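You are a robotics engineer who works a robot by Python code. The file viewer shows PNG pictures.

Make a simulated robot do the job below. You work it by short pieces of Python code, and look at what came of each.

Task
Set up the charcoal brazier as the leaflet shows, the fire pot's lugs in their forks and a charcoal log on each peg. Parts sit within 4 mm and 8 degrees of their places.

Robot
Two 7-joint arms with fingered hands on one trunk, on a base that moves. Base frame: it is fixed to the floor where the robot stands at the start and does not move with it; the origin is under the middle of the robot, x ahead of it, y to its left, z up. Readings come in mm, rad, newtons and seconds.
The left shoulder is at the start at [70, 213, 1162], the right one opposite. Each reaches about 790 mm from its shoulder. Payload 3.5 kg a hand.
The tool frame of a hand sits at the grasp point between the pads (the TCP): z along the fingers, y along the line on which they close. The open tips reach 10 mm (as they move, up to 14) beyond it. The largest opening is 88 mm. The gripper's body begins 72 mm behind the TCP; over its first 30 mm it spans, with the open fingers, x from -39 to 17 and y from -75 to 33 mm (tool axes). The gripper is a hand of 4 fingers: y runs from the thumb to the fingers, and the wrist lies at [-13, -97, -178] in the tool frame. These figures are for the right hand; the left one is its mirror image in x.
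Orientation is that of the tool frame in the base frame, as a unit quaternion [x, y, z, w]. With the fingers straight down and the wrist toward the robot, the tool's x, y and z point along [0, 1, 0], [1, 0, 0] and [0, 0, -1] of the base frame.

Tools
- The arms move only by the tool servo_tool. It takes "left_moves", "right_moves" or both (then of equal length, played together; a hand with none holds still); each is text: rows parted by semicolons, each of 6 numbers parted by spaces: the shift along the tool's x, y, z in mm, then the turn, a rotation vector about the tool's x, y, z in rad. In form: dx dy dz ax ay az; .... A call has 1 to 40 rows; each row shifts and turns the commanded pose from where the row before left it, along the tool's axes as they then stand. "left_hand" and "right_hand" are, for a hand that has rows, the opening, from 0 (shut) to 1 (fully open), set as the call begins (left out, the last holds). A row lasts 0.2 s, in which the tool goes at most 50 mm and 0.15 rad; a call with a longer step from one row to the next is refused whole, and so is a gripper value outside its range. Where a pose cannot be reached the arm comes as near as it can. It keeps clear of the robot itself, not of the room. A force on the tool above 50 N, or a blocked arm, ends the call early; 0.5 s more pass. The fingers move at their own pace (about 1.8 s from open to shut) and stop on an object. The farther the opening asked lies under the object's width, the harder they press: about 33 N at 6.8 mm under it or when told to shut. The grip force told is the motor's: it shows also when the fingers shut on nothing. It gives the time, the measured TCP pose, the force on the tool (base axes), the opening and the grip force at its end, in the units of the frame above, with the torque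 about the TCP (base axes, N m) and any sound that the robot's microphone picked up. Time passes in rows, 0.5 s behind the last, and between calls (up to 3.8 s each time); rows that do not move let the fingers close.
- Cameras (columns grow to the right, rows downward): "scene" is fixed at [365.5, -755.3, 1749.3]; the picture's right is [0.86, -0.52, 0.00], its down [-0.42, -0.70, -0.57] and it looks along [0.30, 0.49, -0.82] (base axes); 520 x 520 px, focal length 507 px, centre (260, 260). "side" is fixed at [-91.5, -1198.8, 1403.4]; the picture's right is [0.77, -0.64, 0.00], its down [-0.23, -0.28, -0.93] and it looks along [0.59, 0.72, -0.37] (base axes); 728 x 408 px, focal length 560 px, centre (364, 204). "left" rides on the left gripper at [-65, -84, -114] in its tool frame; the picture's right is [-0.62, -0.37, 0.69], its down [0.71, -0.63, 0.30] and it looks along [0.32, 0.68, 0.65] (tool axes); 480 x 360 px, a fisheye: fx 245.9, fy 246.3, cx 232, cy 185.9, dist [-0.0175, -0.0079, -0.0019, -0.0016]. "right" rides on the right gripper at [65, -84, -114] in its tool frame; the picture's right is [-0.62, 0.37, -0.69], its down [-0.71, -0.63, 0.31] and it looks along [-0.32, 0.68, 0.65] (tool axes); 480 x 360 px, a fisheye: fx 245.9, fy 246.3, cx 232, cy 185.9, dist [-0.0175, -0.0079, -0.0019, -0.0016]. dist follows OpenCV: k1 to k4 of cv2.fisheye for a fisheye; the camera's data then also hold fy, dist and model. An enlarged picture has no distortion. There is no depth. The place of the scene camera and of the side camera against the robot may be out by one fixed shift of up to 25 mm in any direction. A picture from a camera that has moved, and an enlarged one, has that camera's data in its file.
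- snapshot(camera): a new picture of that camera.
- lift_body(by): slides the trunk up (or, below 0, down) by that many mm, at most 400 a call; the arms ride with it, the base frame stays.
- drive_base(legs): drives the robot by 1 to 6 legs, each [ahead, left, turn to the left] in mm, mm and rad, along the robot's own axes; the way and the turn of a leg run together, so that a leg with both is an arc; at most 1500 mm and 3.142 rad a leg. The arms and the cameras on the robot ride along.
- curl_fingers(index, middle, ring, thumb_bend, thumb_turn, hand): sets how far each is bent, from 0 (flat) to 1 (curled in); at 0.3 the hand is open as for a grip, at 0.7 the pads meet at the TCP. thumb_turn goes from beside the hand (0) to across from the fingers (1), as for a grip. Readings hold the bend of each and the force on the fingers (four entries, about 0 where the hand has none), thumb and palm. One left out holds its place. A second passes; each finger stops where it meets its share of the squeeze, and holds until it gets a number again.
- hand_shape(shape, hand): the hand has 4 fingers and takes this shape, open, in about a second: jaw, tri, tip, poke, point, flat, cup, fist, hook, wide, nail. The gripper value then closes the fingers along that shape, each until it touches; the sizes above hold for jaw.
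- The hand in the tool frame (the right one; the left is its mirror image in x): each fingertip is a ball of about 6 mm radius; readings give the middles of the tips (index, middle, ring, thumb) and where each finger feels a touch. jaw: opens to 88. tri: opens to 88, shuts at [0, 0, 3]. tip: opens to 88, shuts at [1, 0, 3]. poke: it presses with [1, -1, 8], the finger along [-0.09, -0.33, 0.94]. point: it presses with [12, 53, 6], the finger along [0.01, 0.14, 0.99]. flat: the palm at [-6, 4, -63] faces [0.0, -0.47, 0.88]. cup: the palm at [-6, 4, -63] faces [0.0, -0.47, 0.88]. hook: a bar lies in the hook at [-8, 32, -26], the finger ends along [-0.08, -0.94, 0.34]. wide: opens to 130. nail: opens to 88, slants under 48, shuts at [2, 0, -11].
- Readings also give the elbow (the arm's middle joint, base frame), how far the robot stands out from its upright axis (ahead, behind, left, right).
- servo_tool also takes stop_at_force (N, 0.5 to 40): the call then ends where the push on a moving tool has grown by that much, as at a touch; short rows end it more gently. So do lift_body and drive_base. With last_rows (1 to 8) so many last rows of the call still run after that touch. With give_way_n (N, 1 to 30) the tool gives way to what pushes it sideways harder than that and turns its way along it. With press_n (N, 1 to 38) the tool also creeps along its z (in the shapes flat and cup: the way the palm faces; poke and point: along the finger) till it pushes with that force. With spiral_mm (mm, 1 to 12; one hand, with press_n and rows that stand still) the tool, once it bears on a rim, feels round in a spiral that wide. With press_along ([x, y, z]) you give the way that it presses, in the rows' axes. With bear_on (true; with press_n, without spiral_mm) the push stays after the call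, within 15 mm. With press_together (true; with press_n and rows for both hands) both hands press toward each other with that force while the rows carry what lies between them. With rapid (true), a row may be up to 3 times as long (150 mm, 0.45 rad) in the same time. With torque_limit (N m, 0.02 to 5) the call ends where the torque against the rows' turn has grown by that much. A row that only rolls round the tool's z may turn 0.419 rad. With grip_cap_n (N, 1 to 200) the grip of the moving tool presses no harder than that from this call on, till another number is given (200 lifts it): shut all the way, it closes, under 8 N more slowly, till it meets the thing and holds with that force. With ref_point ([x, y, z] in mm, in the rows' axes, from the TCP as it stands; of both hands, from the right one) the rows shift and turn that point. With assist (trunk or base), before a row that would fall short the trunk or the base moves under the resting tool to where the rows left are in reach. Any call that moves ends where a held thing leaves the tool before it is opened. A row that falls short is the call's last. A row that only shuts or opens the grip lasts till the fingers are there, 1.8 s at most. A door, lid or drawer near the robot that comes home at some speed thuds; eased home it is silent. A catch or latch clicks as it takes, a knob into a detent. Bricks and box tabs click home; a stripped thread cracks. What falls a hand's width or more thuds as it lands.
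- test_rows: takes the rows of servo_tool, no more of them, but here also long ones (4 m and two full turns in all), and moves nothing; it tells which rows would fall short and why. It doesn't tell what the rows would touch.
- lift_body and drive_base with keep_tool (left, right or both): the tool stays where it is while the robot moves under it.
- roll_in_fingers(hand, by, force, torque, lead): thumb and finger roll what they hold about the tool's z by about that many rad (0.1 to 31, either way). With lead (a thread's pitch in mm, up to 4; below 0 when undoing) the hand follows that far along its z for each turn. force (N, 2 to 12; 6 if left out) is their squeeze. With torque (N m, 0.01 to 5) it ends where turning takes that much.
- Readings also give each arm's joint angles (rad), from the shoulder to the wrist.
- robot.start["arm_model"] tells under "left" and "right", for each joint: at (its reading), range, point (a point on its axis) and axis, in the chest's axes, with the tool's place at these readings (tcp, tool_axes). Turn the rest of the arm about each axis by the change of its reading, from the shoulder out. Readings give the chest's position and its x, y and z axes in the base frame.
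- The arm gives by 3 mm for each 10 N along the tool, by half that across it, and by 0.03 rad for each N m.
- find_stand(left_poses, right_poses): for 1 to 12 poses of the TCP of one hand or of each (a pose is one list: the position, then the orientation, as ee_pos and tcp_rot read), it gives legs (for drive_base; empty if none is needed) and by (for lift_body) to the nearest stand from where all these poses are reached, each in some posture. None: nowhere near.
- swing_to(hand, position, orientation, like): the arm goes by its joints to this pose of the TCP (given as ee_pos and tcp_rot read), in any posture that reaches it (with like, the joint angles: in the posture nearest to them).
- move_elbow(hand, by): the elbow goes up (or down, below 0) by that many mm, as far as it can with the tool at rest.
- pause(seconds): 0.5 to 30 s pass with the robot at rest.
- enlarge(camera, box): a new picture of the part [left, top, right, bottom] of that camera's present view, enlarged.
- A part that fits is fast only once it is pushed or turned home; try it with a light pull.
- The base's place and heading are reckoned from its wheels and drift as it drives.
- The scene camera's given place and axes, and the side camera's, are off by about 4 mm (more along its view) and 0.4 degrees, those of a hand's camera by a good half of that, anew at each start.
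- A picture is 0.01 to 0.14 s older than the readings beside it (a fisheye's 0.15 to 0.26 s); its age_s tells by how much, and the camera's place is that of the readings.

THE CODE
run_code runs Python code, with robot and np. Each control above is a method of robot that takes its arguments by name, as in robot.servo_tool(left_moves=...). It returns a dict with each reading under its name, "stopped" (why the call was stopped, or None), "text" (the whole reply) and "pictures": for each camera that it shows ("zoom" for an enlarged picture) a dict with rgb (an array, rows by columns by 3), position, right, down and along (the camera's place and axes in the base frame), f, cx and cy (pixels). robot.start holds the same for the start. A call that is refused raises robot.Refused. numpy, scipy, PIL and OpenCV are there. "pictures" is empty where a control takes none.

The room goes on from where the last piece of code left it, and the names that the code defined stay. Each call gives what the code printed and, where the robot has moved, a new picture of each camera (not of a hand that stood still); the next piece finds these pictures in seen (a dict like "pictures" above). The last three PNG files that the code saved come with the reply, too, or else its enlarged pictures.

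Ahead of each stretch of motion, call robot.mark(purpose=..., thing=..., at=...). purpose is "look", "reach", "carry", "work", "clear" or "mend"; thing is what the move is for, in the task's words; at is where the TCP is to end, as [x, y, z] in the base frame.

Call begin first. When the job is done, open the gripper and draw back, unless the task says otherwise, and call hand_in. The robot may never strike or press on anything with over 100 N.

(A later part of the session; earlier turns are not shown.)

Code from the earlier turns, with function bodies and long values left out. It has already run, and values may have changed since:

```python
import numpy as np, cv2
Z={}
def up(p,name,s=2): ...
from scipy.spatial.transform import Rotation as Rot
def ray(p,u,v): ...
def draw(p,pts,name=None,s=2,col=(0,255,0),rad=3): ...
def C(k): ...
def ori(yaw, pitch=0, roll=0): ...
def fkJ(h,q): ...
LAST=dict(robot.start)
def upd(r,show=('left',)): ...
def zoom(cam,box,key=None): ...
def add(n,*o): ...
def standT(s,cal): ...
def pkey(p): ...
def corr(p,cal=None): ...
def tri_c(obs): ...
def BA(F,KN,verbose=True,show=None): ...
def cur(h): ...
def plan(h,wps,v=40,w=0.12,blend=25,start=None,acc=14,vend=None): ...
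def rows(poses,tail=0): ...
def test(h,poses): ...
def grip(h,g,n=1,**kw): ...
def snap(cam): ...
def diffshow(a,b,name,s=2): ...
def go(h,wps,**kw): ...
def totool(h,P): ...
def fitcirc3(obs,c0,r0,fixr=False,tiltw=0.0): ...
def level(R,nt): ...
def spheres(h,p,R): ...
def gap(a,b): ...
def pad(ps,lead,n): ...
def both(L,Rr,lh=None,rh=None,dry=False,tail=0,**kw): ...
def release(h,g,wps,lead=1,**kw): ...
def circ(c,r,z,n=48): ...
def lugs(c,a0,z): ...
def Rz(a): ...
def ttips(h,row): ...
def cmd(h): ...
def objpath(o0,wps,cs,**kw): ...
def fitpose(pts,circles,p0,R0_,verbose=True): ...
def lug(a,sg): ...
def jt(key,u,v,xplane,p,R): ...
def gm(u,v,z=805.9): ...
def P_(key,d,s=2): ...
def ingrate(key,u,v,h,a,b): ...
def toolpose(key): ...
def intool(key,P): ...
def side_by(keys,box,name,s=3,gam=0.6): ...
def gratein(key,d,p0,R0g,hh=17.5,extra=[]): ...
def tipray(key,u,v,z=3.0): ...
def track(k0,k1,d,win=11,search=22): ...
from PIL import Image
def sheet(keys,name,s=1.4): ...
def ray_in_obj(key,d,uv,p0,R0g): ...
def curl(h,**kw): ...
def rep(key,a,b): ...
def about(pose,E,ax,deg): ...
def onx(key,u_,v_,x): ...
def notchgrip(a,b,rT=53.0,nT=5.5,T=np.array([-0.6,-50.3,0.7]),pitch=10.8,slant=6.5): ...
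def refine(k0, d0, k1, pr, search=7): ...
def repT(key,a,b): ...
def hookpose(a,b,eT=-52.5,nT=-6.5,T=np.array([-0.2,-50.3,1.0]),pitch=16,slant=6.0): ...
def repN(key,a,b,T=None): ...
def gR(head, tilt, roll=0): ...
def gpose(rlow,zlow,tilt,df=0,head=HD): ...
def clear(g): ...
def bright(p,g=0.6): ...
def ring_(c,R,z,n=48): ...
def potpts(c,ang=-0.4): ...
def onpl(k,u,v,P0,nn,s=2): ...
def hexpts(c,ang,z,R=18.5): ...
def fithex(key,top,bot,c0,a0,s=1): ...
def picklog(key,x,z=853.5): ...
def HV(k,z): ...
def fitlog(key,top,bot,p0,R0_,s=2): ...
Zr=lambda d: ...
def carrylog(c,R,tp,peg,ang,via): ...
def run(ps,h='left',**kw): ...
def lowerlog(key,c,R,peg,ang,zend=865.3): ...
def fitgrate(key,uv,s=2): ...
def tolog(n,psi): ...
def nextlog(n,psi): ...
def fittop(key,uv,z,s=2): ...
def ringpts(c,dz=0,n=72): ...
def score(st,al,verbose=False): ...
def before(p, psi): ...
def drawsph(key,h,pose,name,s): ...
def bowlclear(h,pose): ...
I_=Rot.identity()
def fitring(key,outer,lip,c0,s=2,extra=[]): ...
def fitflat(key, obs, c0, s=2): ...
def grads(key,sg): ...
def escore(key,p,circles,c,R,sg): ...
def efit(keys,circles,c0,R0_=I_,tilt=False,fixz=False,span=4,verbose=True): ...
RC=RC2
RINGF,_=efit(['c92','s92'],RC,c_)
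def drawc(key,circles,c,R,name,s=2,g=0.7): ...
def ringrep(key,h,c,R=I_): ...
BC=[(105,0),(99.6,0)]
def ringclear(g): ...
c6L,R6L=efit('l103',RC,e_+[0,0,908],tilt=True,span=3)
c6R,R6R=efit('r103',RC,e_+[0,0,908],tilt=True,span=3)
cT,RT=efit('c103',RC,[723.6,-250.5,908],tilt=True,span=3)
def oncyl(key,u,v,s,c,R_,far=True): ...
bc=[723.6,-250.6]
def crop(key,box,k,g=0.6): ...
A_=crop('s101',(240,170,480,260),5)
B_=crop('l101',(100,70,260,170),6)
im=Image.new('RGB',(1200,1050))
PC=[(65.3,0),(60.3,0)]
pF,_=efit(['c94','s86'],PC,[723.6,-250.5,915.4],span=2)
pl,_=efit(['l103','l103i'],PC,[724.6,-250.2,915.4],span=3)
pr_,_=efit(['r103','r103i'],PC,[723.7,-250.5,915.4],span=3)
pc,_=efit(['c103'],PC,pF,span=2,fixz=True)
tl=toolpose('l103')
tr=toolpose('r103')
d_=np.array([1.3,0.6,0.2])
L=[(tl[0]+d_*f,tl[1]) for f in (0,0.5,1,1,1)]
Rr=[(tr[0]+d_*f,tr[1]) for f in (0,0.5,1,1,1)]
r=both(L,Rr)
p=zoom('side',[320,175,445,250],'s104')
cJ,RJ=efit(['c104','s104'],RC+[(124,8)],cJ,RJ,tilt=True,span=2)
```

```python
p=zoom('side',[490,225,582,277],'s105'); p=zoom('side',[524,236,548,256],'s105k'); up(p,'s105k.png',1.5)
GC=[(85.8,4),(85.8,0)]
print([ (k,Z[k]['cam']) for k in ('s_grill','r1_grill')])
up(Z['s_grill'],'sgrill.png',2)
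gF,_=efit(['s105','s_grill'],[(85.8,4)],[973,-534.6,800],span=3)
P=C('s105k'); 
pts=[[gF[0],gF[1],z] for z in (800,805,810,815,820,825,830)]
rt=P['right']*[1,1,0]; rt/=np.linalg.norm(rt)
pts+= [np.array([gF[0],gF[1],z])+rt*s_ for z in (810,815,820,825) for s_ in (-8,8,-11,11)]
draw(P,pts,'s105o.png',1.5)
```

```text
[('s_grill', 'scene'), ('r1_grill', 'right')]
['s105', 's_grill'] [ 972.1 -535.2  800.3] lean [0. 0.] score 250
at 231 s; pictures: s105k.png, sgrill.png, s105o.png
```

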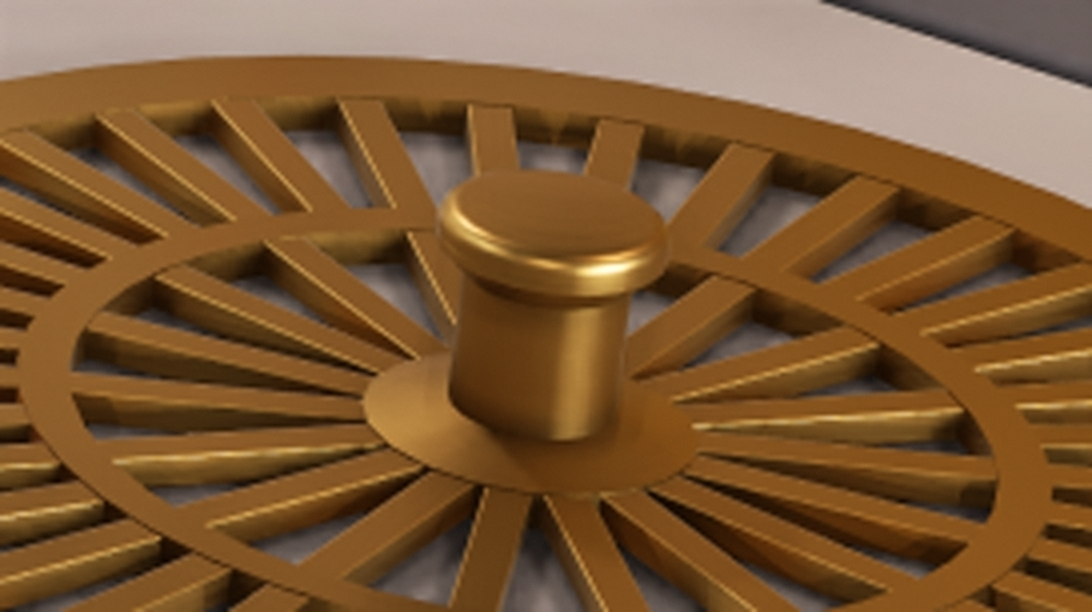

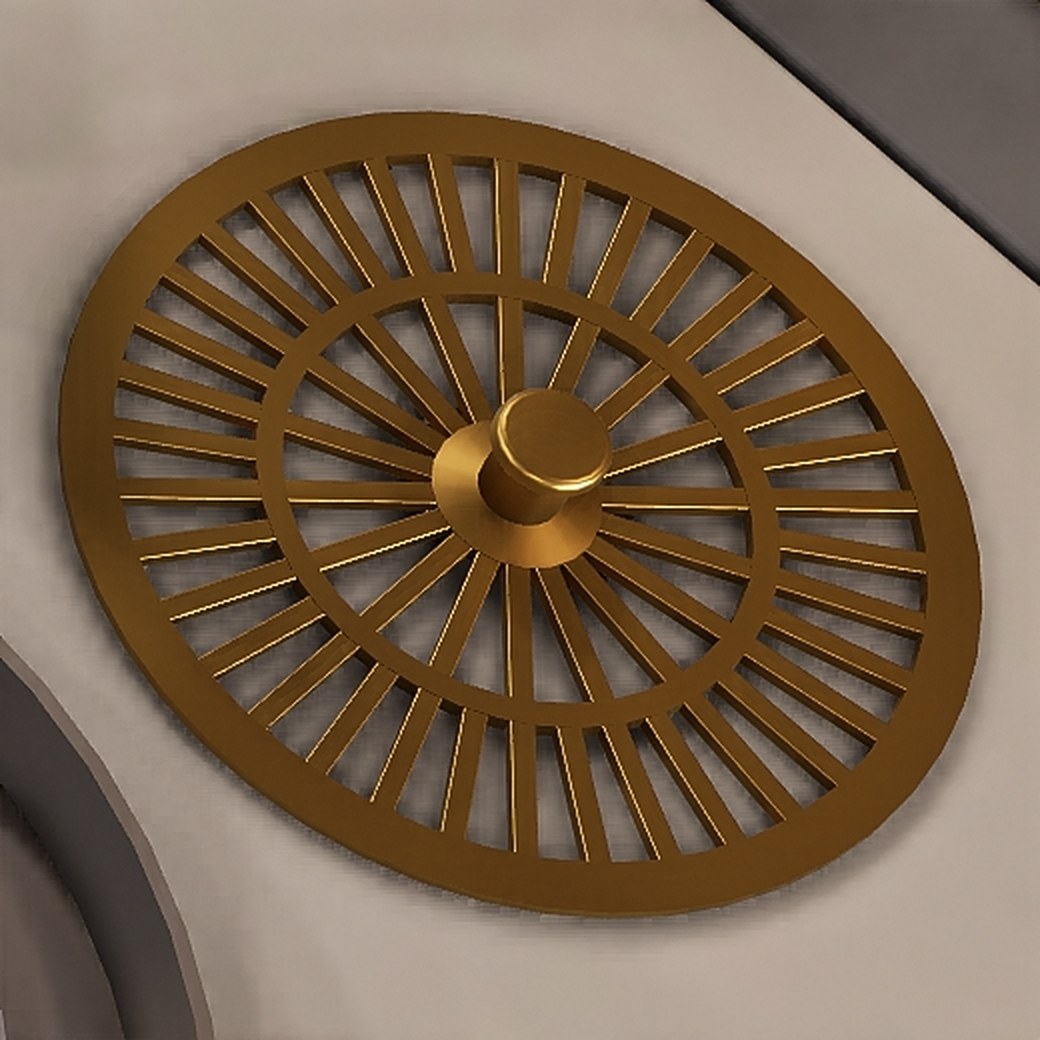

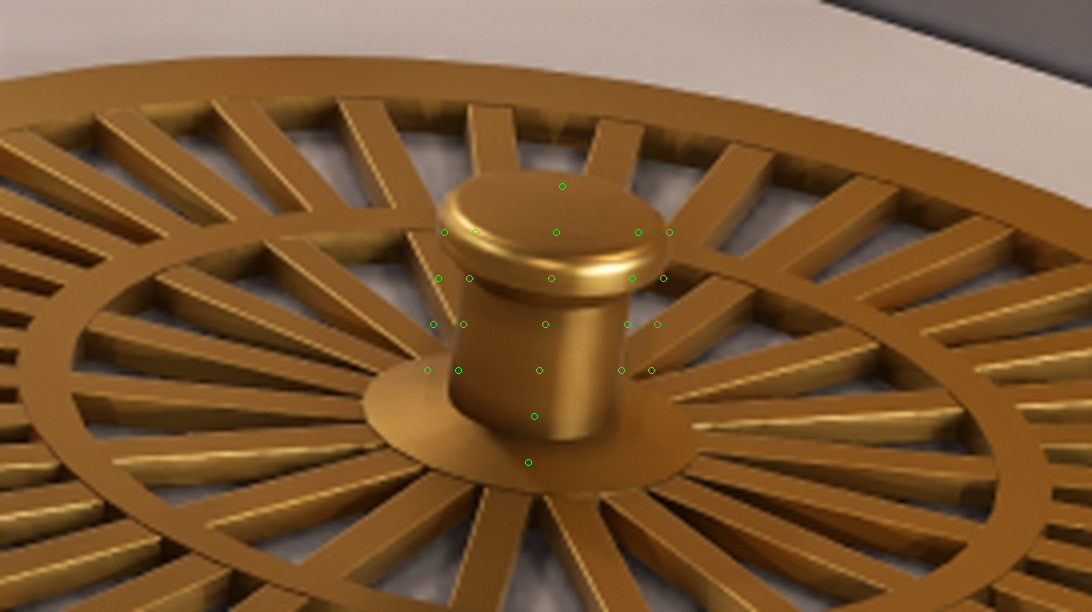

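```python
pL,rL=cur('left'); pR,rR=cur('right')
L=plan('left',[(pL+[0,0,36],None)],v=16,acc=10); Rr=plan('right',[(pR+[0,0,36],None)],v=16,acc=10); n=max(len(L),len(Rr))-1+2
robot.mark(purpose='clear',thing='steel ring',at=[725,-166,965])
r=both(pad(L,2,n),pad(Rr,2,n),lh=0.22,rh=0.22)
p=zoom('scene',[210,175,365,330],'c106'); p=zoom('side',[320,175,445,250],'s106')
cJ,RJ=efit(['c106','s106'],RC+[(124,8)],cJ,RJ,tilt=True,span=2); print('ring - bowl',(cJ-[723.6,-250.5,914.9]).round(1))
drawc('c106',RC[:5],cJ,RJ,'c106o.png',2,0.8)
pL,rL=cur('left'); pR,rR=cur('right'); GH=gF+[2.3,0.3,0]; PSI=22
wR=[(pR+[4,-30,14],None),(np.array([790,-490,965.]),ori(58)),(np.array([950,-536,880.]),ori(PSI)),(np.array([GH[0],GH[1],852.]),ori(PSI))]
wL=[(pL+[-6,24,16],None),(np.array([630,10,1020.]),ori(-80))]
Rr=plan('right',wR,v=42,w=0.13,blend=40); L=plan('left',wL,v=24,w=0.1,blend=20); n=max(len(L),len(Rr))-1; L=pad(L,0,n); Rr=pad(Rr,0,n)
both(L,Rr,dry=True); print(np.array([p_ for p_,_ in Rr]).round())
# leaflet's right edge from the two fixed cameras
up(zoom('scene',[370,130,510,300],'c106l'),'c106l.png',1.5)
```

```text
t=234.0 stopped=None
 left pos [725.4, -168.2, 965.3] yaw -90.1 z-axis [-0.004  0.11  -0.994] F [0.2, 0.5, 0.4] M [0.0, -0.03, -0.02] grip 19.9/0.1N
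 right pos [724.4, -337.2, 966.1] yaw 89.9 z-axis [-0.01  -0.102 -0.995] F [0.0, 0.0, 1.2] M [-0.01, 0.0, 0.04] grip 18.8/0.0N
   left err [ 0.1 -2.   0. ] [ 0.01 -0.22 -0.13] tips [[-7.5, 15.5, 3.0], [8.0, 16.2, 3.1], [21.5, -6.1, -47.1], [0.6, -15.4, 3.3]] [0.1, 0.0, 0.0, 0.0, 0.0, 0.0]
   right err [-1.  -2.  -0.9] [0. 0. 0.] tips [[7.2, 15.0, 4.5], [-8.4, 15.5, 3.7], [-21.0, -6.1, -47.4], [0.1, -15.8, 1.8]] [0.1, 0.0, 0.1, 0.0, 0.0, 0.0]
['c106', 's106'] [ 724.  -250.4  906.8] lean [-0.04  0.08] score 1339
ring - bowl [ 0.4  0.1 -8.1]
15 rows; gaps [79, 93, 130, 184, 237, 291, 345, 396, 443, 465, 480, 490, 497, 503, 507, 508]
every row is in reach
left fingertips at the last pose, as now bent (base frame): [[626.0, -6.0, 1017.0], [641.0, -4.0, 1017.0], [650.0, 19.0, 1067.0], [628.0, 26.0, 1018.0]]
right fingertips at the last pose, as now bent (base frame): [[988.0, -523.0, 851.0], [995.0, -537.0, 851.0], [979.0, -557.0, 902.0], [962.0, -541.0, 853.0]]
[[ 724. -337.  966.]
 [ 726. -344.  969.]
 [ 729. -363.  976.]
 [ 741. -391.  977.]
 [ 754. -419.  974.]
 [ 768. -446.  970.]
 [ 782. -472.  967.]
 [ 803. -492.  958.]
 [ 833. -502.  942.]
 [ 865. -512.  925.]
 [ 897. -521.  908.]
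 [ 925. -529.  893.]
 [ 948. -534.  878.]
 [ 963. -535.  865.]
 [ 971. -535.  856.]
 [ 974. -535.  852.]]
at 234 s; pictures: scene, right, left, side, c106o.png, c106l.png
```

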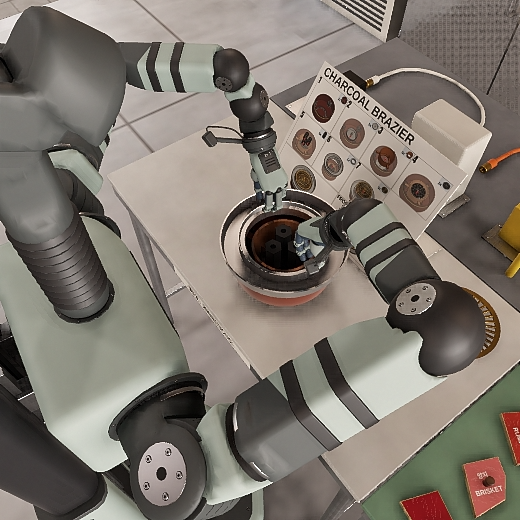

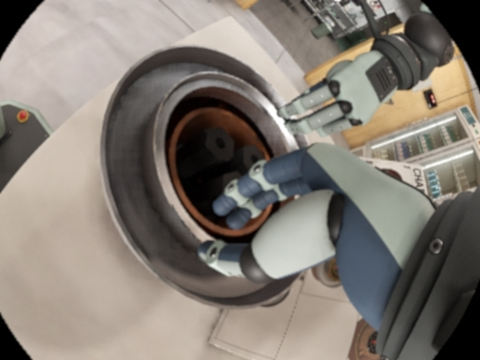

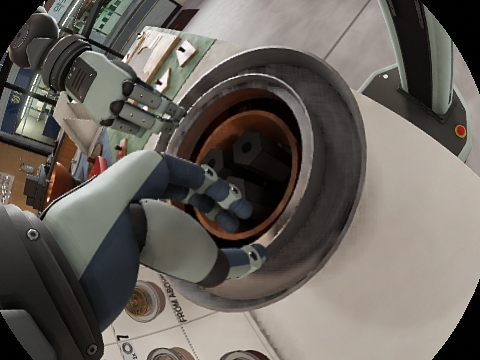

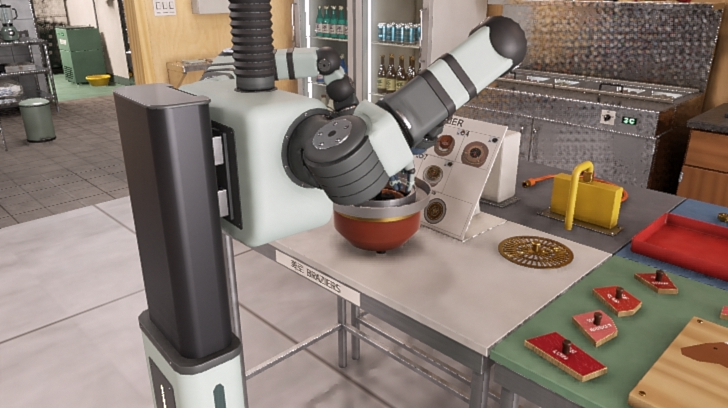

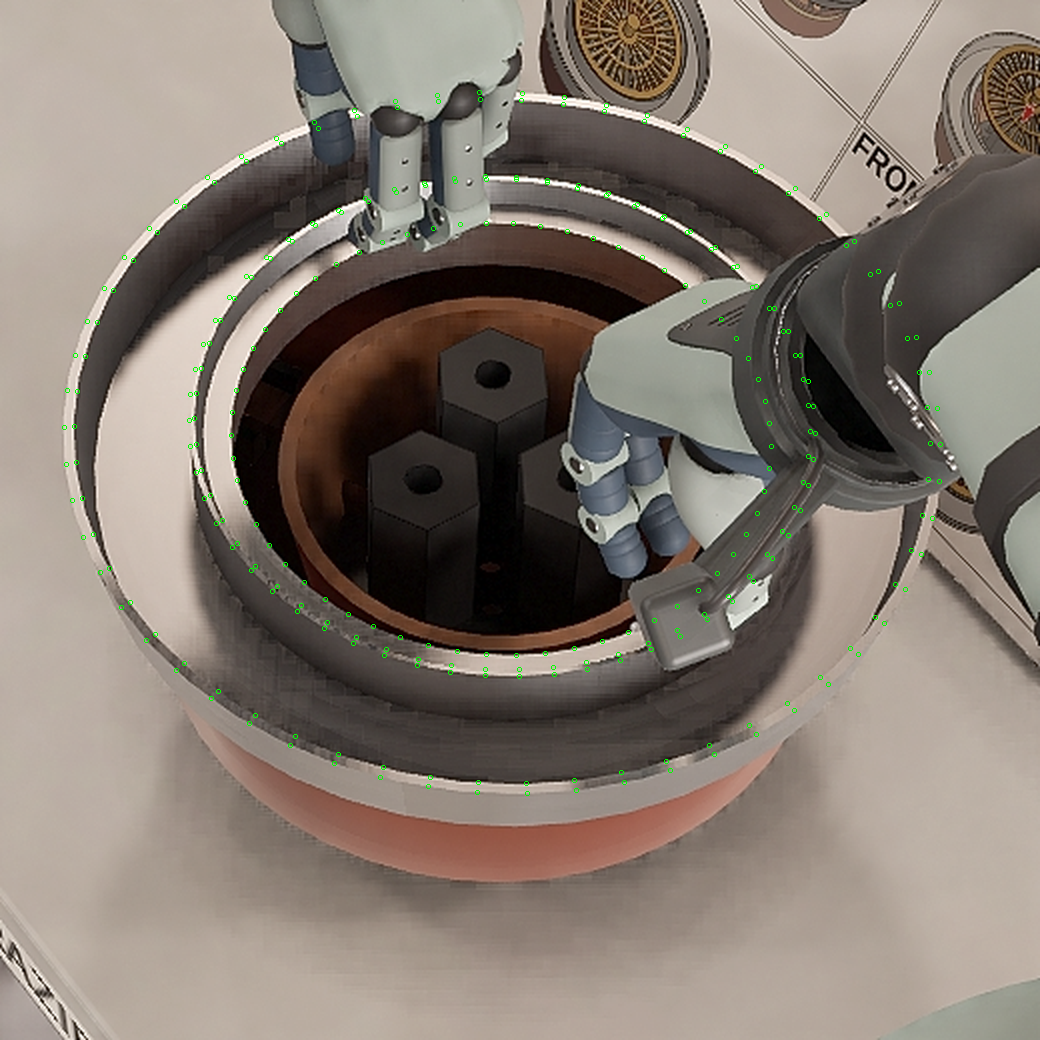

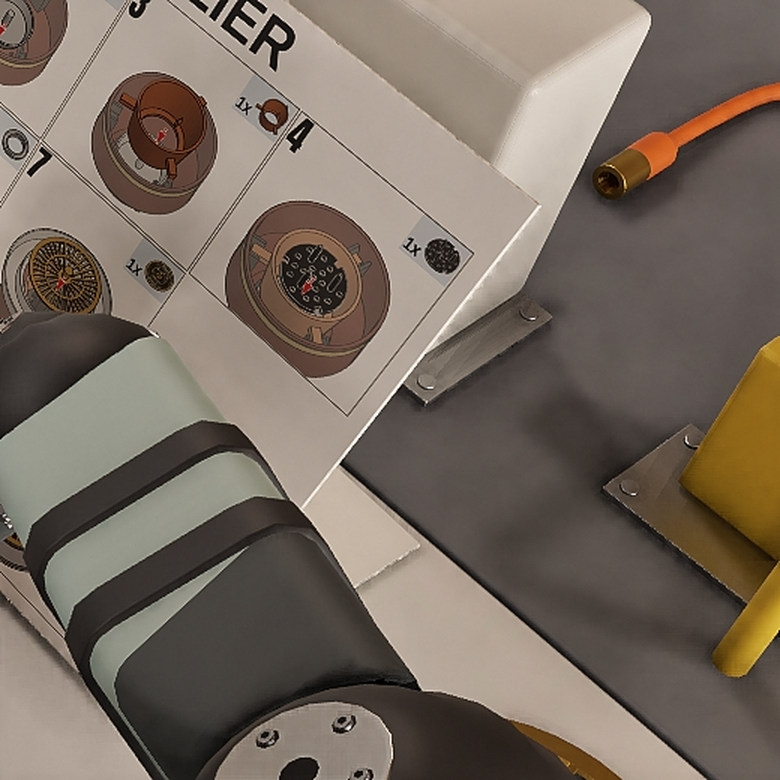

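```python
robot.mark(purpose='reach',thing='brass grill',at=[974,-535,852])
r=both(L,Rr,rh=0.42,lh=0.6)
print(r['right_joint angles'],r['chest position'])
zoom('right',[90,130,300,340],'r107'); zoom('right',[160,200,250,290],'r107k')
GC=[(85.8,4),(74.5,4),(47.5,4.3),(43.5,4.3),(16,4.8)]
# refine the grill's circles from the fixed cameras
Ps={k:C(k) for k in ('s105','s_grill')}; G2=[]
for R_,z in GC:
    b_=max((sum(escore(k,Ps[k],[(R_+i,z+j)],gF,I_,0.8) for k in Ps),R_+i,z+j) for i in np.arange(-3,3.1,.2) for j in np.arange(-1,1.1,.2)); G2.append((round(float(b_[1]),1),round(float(b_[2]),1)))
print(G2); GC=G2
g1,_=efit(['r107','r107k'],GC,GH,span=3)
drawc('r107',GC,g1,I_,'r107.png',2,0.8); drawc('r107k',[(16,4.8),(8.3,6.5),(11,25)],g1,I_,'r107k.png',2,0.8)
```

```text
t=240.0 stopped=None
 left pos [629.5, 11.2, 1020.3] yaw -80.0 z-axis [-0.002 -0.    -1.   ] F [-0.1, -0.2, -0.4] M [-0.01, -0.01, 0.0] grip 51.1/0.0N
 right pos [977.6, -534.7, 854.4] yaw 22.2 z-axis [ 0.006  0.001 -1.   ] F [-0.7, 0.3, 0.8] M [0.01, -0.02, -0.01] grip 35.3/0.0N
   left err [-0.5  1.2  0.3] [-0.01  0.11 -0.02] tips [[-6.7, 31.9, 3.3], [8.3, 32.0, 2.8], [21.5, -6.1, -47.1], [-0.2, -32.5, 2.2]] [0.1, 0.1, 0.1, 0.0, 0.0, 0.0]
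   right err [3.2 0.2 2.4] [ 0.06 -0.32  0.17] tips [[6.8, 24.4, 4.4], [-6.8, 23.5, 3.4], [-21.0, -6.1, -47.4], [-0.2, -25.0, 1.9]] [0.0, 0.0, 0.0, 0.1, 0.0, 0.1]
[1.712, 0.321, 0.808, 1.023, 0.393, -0.147, -0.972] [298.7, -386.2, 1160.8]
[(86.0, 3.8), (75.9, 4.0), (49.1, 4.1), (43.9, 4.1), (16.0, 4.2)]
['r107', 'r107k'] [ 976.7 -535.   800.5] lean [0. 0.] score 601
at 240 s; pictures: scene, right, left, side, r107.png, r107k.png
```

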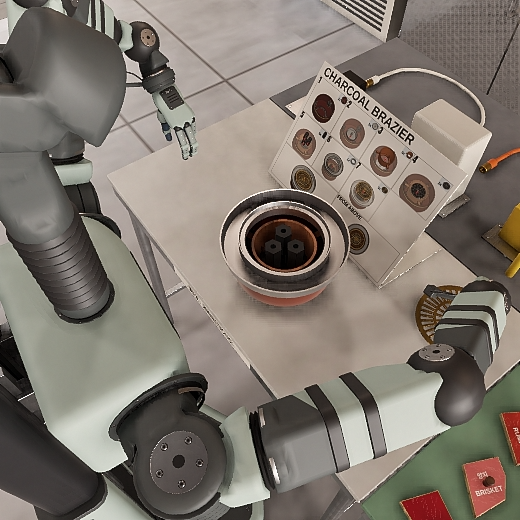

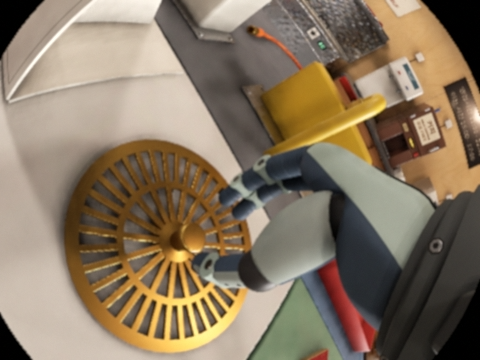

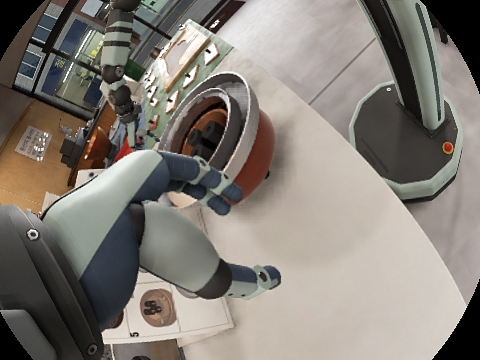

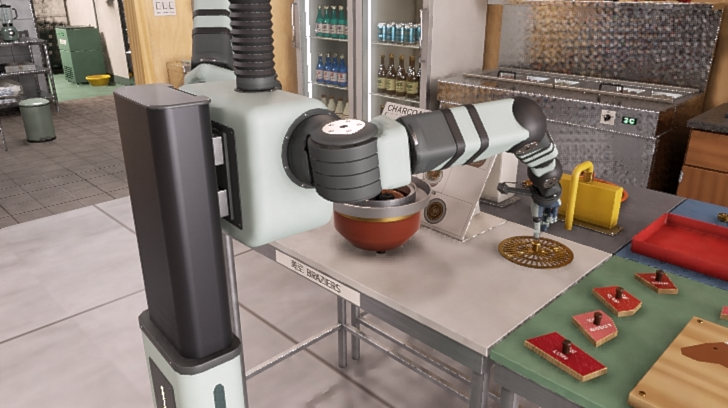

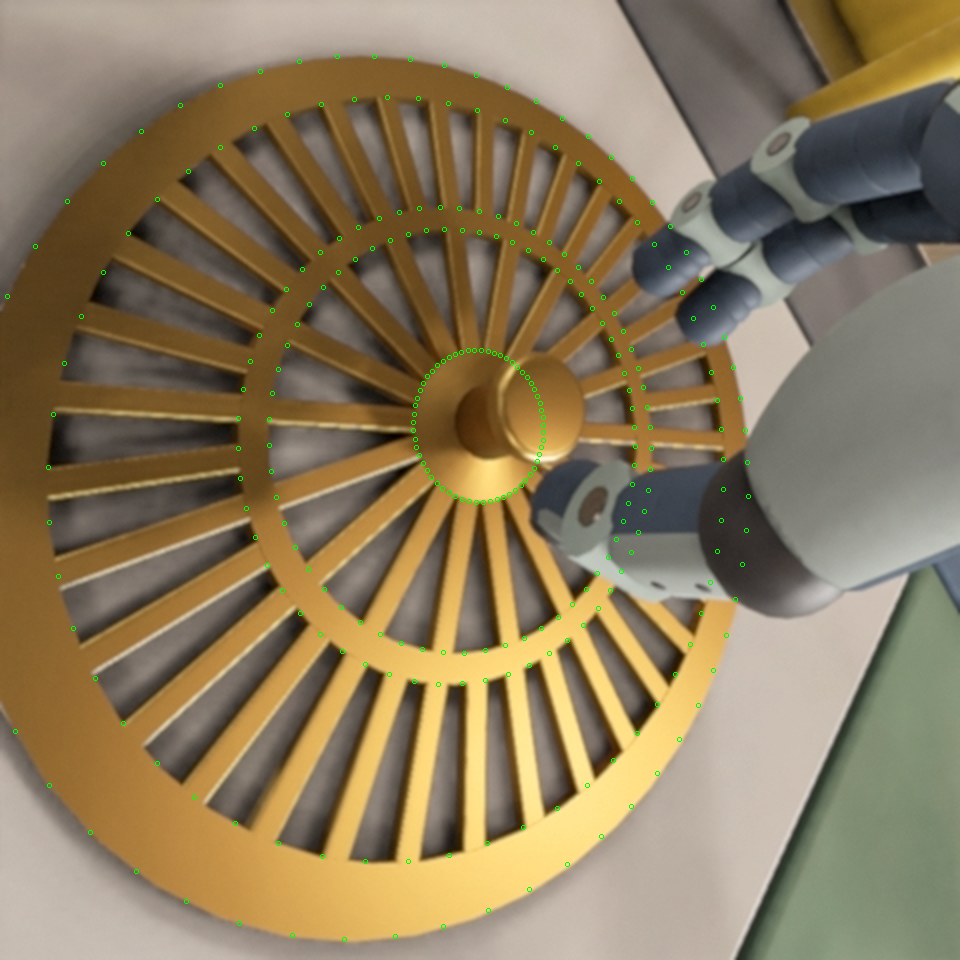

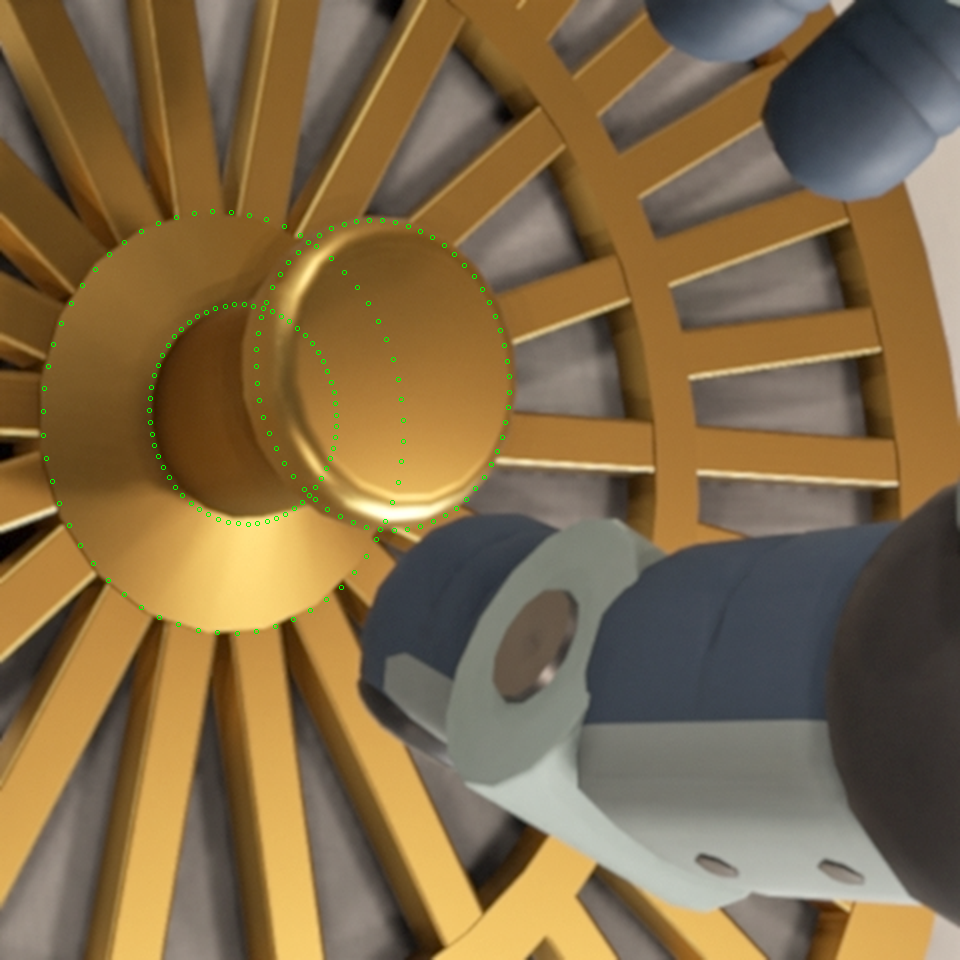

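```python
tr=toolpose('r107'); RG=ori(22); tg=g1+[0,0,17.6]+RG.apply([0,-0.8,0]); print((tg-tr[0]).round(1))
ps=plan('right',[(tg+[0,0,16],RG),(tg,RG)],start=tr,v=14,acc=8,blend=8,vend=3)
t=robot.test_rows(right_moves=rows(ps))['text']; assert 'every row is in reach' in t
robot.mark(purpose='reach',thing='brass grill',at=[float(v) for v in tg.round()])
r=run(ps,'right')
zoom('right',[80,90,320,340],'r108'); g2,_=efit(['r108'],GC,g1,span=2); ringrep('r108','right',g2); print('knob in tool',intool('r108',g2+[0,0,14.5]).round(1))
k_=intool('r108',g2+[0,0,14.5]); assert abs(k_[0])<2.2 and abs(k_[1]-0.8)<3 and 0.8<k_[2]<5.5
r=grip('right',0.0,2,grip_cap_n=13); print(r.get('right_touch'))
zoom('right',[80,90,320,340],'r109'); g3,G3R=efit(['r109'],GC,g2,span=2,tilt=True); ringrep('r109','right',g3,G3R); print('knob in tool',intool('r109',g3+[0,0,14.5]).round(1))
p=zoom('right',[175,170,275,290],'r109t'); up(bright(p,0.8),'r109t.png',1.5)
p=zoom('side',[515,222,560,262],'s109'); up(p,'s109.png',1.5)
```

```text
[ -2.4   0.8 -36.1]
t=241.4 stopped=None
 right pos [974.3, -534.9, 819.2] yaw 21.8 z-axis [ 0.001 -0.003 -1.   ] F [-0.3, -0.5, 0.4] M [0.0, 0.0, -0.01] grip 35.3/0.0N
  rows 6 [[6.8, 24.4, 4.4], [-6.8, 23.5, 3.4], [-21.0, -6.1, -47.4], [-0.2, -25.0, 1.9]] [0.1, 0.0, 0.0, 0.0, 0.0, 0.0] None [1.634, 0.291, 0.791, 0.967, 0.349, -0.122, -0.969]
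['r108'] [ 975.8 -534.8  800.2] lean [0. 0.] score 434
right tips x [ 20.3  24.6 -22.9] r [25.1 24.6 25.1] z [13.9 15.  16.5]
knob in tool [0.8 0.1 3.9]
t=243.5 stopped=None
 right pos [974.9, -534.5, 818.8] yaw 21.8 z-axis [ 0.001 -0.003 -1.   ] F [0.4, -1.3, 0.2] M [0.03, -0.04, -0.01] grip 9.0/9.3N
  tips [[8.2, 9.4, 2.4], [-7.1, 8.3, 2.6], [-21.7, -5.7, -51.2], [1.4, -13.1, 2.2]] [5.3, 5.8, 0.0, 0.0, 8.1, 0.0] [0.66, 0.69, 0.99, 0.64, 1.0]
  > right joints allow a turn about the tool's z of: [0.873, -0.524]
[[6.2, 6.0, 3.4], [-4.4, 5.2, 5.4], None, [1.7, -7.4, 2.1]]
['r109'] [ 974.9 -534.5  801.1] lean [0.15 0.2 ] score 462
right tips x [  6.9  11.6 -11.4] r [11.8 12.7 12.6] z [15.2 15.  15.3]
knob in tool [ 1.9 -0.6  3. ]
at 244 s; pictures: scene, right, side, r109t.png, s109.png
```

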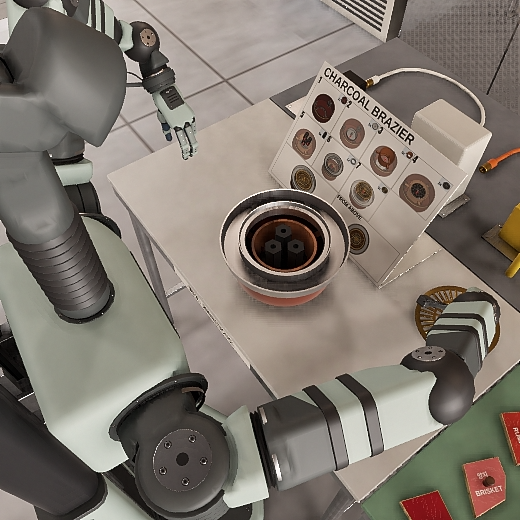

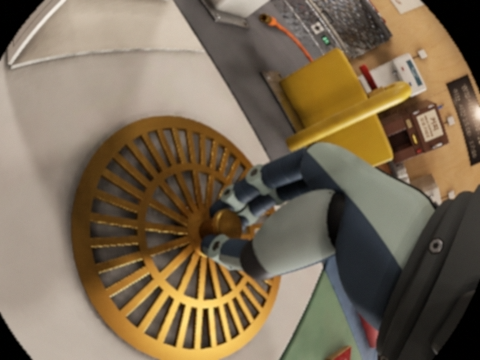

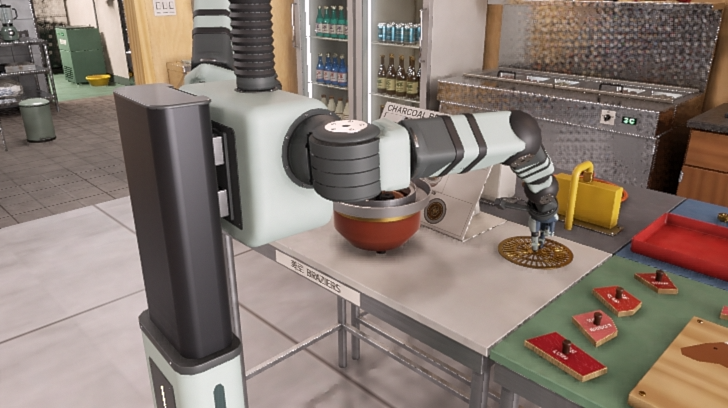

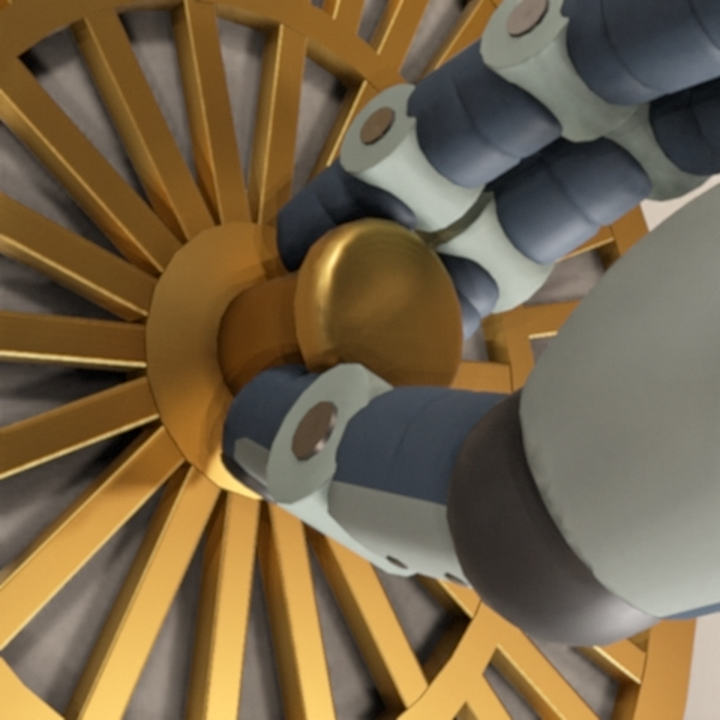

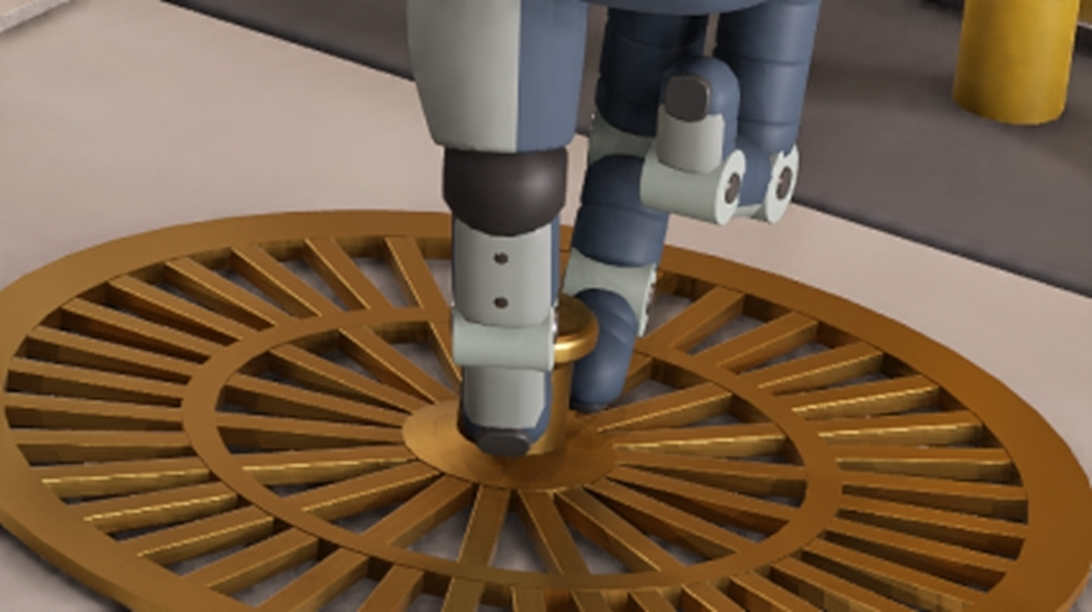

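```python
tr=toolpose('r109'); ps=plan('right',[(tr[0]+[-3,0,22],None)],start=tr,v=8,acc=4)
robot.mark(purpose='carry',thing='brass grill',at=[972,-535,841])
r=run(ps,'right')
zoom('right',[80,90,320,340],'r110'); g4,G4R=efit(['r110'],GC,g3+[-3,0,21],span=2,tilt=True); ringrep('r110','right',g4,G4R); print('knob in tool',intool('r110',g4+G4R.apply([0,0,14.5])).round(1))
p=zoom('right',[175,170,275,290],'r110t'); up(bright(p,0.8),'r110t.png',1.5)
p=zoom('side',[490,215,582,277],'s110'); up(p,'s110.png',1.5)
zoom('scene',[210,175,365,330],'c110'); cJ,RJ=efit(['c110'],RC,cJ,RJ,tilt=True,span=1)
```

```text
t=245.2 stopped=None
 right pos [972.0, -534.9, 840.4] yaw 21.8 z-axis [-0.001 -0.004 -1.   ] F [0.4, -0.9, -3.6] M [-0.05, -0.01, 0.01] grip 8.7/12.9N
  rows 6 [[6.9, 10.2, 3.2], [-7.7, 6.9, 3.4], [-21.2, -3.8, -55.2], [-0.5, -12.0, 2.7]] [7.2, 5.8, 0.0, 0.0, 10.6, 0.0] [[5.2, 7.5, 2.8], [-4.5, 5.1, 4.3], None, [0.4, -7.6, 1.5]] [1.698, 0.316, 0.791, 1.04, 0.379, -0.115, -0.953]
['r110'] [ 972.  -533.9  824.5] lean [ 0.88 -0.04] score 360
right tips x [ 8.  10.3 -9.9] r [12.1 11.8 11.6] z [13.6 13.5 13.9]
knob in tool [ 1.4 -0.6  2.3]
['c110'] [ 723.7 -250.7  907.4] lean [0.13 0.06] score 990
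at 245 s; pictures: scene, right, side, r110t.png, s110.png
```

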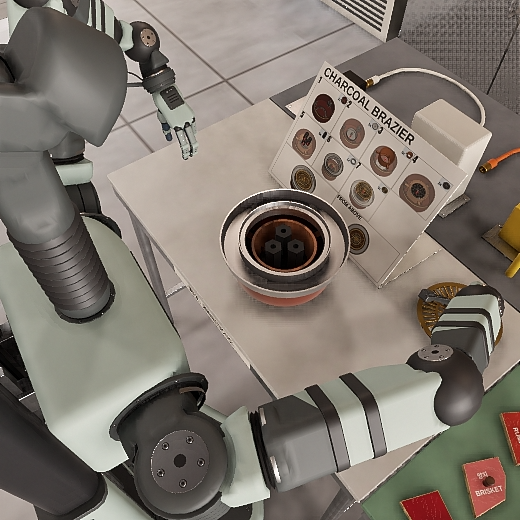

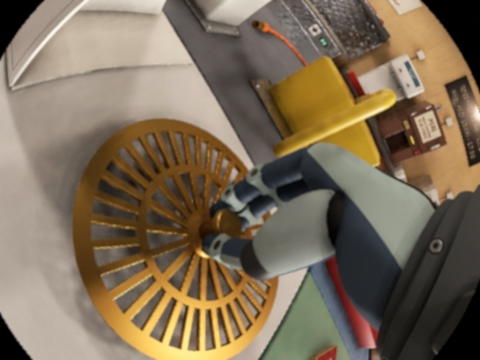

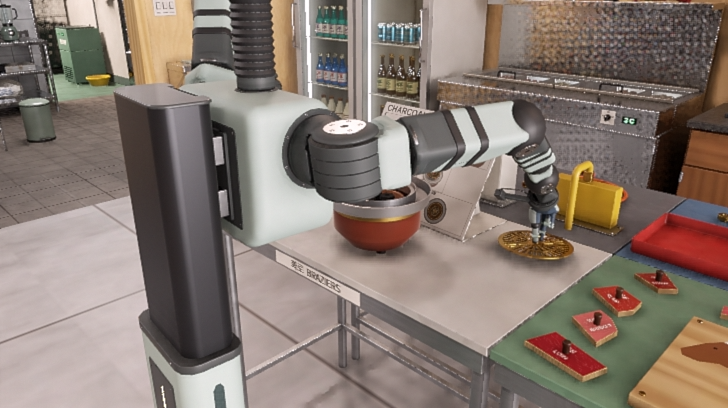

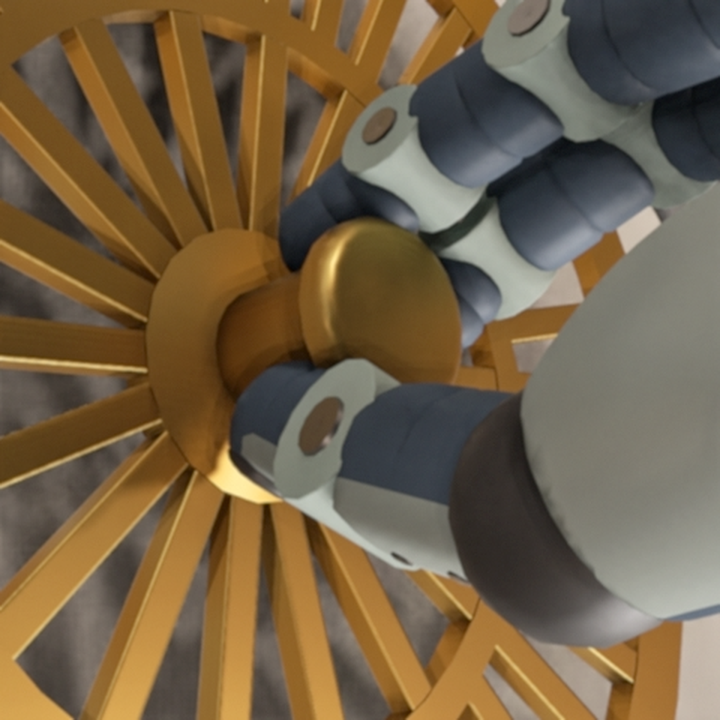

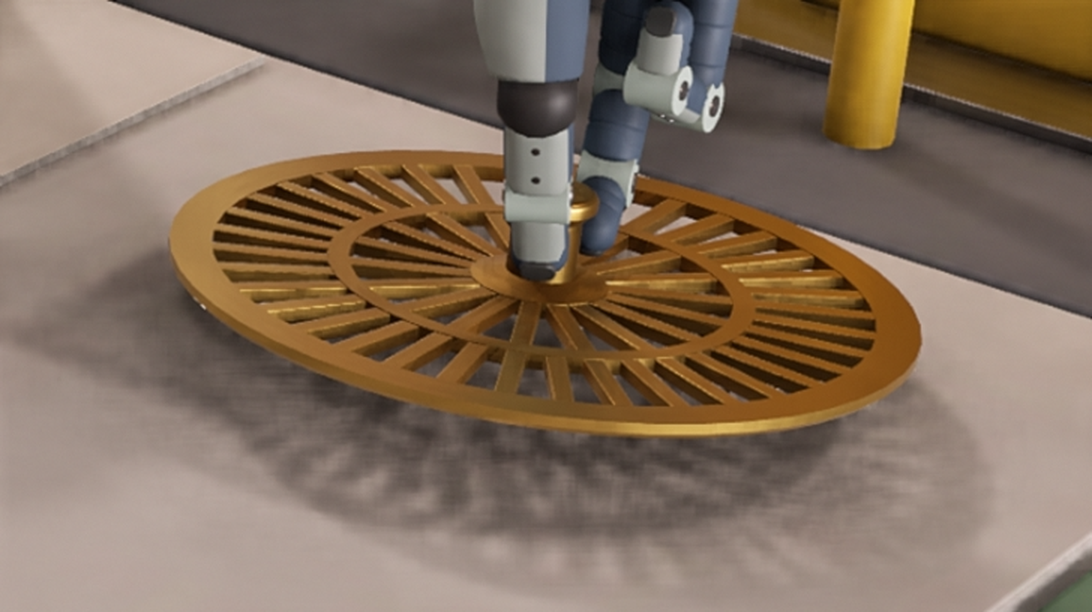

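```python
def gfit(keys,knob,verbose=True,lim=6):
    Ps={k:C(k) for k in keys}; best=[]
    for ax in np.arange(-lim,lim+.1,1.5):
        for ay in np.arange(-lim,lim+.1,1.5):
            R=Rot.from_rotvec(np.radians([ax,ay,0]))
            for d in ([0,0,0],[1,0,0],[-1,0,0],[0,1,0],[0,-1,0],[0,0,1],[0,0,-1]):
                c=knob+d-R.apply([0,0,14.5]); best.append((sum(escore(k,Ps[k],GC,c,R,1.2) for k in keys),ax,ay,c,R))
    best.sort(key=lambda x:-x[0]); outs=[]
    for b_ in best[:3]:
        c,R=efit(keys,GC,b_[3],b_[4],tilt=True,span=1,verbose=False); outs.append((sum(escore(k,Ps[k],GC,c,R,0.8) for k in keys),c,R))
    s_,c,R=max(outs,key=lambda x:x[0])
    if verbose: print(keys,c.round(1),'lean',np.degrees(R.apply([0,0,1])[:2]).round(2),'score',round(s_))
    return c,R
tr=toolpose('r110'); kn=tr[0]+tr[1].apply([1.2,-0.6,3])
g4,G4R=gfit(['r110'],kn); ringrep('r110','right',g4,G4R); gs_,Gs=gfit(['s110'],kn-[3,0,0])
drawc('r110',GC,g4,G4R,'r110o.png',2,0.8)
```

```text
['r110'] [ 971.4 -534.   823.1] lean [4.19 1.52] score 441
right tips x [  7.7  10.  -10.2] r [11.6 11.7 12. ] z [15.7 15.3 14.6]
['s110'] [ 968.1 -534.9  820.6] lean [6.11 3.48] score 393
at 245 s; pictures: r110o.png
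```

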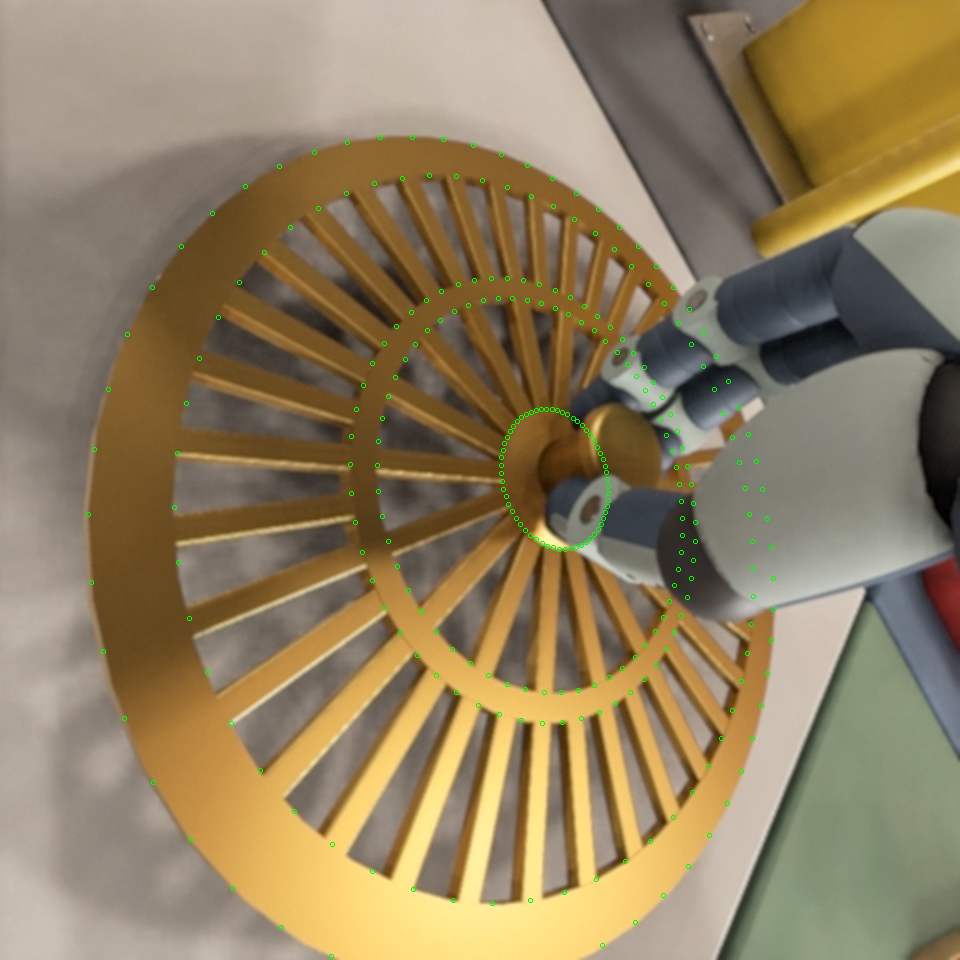

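```python
r=upd(robot.pause(seconds=0.8),('right',)); print(r['right_fingertips'],r['right_finger forces'],r.get('right_touch'),r.get('right_mean force'))
zoom('right',[80,90,320,340],'r111'); p=zoom('side',[490,215,582,277],'s111'); up(p,'s111.png',1.5)
tr=toolpose('r111'); kn=tr[0]+tr[1].apply([1.2,-0.6,3])
g4,G4R=gfit(['r111'],kn,lim=12); ringrep('r111','right',g4,G4R); gs_,Gs=gfit(['s111'],kn-[3,0,1.5],lim=12)
p=zoom('right',[175,170,275,290],'r111t'); up(bright(p,0.8),'r111t.png',1.5)
```

```text
t=246.0 stopped=None
 right pos [971.9, -534.9, 840.1] yaw 21.8 z-axis [-0.001 -0.004 -1.   ] F [0.2, -0.5, -3.2] M [0.02, 0.02, -0.03] grip 8.7/13.1N
[[6.9, 10.2, 3.2], [-7.7, 6.9, 3.4], [-21.2, -3.8, -55.2], [-0.5, -12.0, 2.7]] [7.2, 5.8, 0.0, 0.0, 10.6, 0.1] [[4.9, 7.0, 3.0], [-5.0, 5.3, 4.4], None, [0.2, -7.5, 2.4]] [0.34, -0.04, -3.52]
['r111'] [ 971.2 -534.   822.9] lean [4.24 1.57] score 442
right tips x [  7.7  10.1 -10.1] r [11.7 11.7 12. ] z [15.7 15.3 14.5]
['s111'] [ 970.9 -533.1  819.4] lean [3.81 1.38] score 493
at 246 s; pictures: scene, side, s111.png, r111t.png
```

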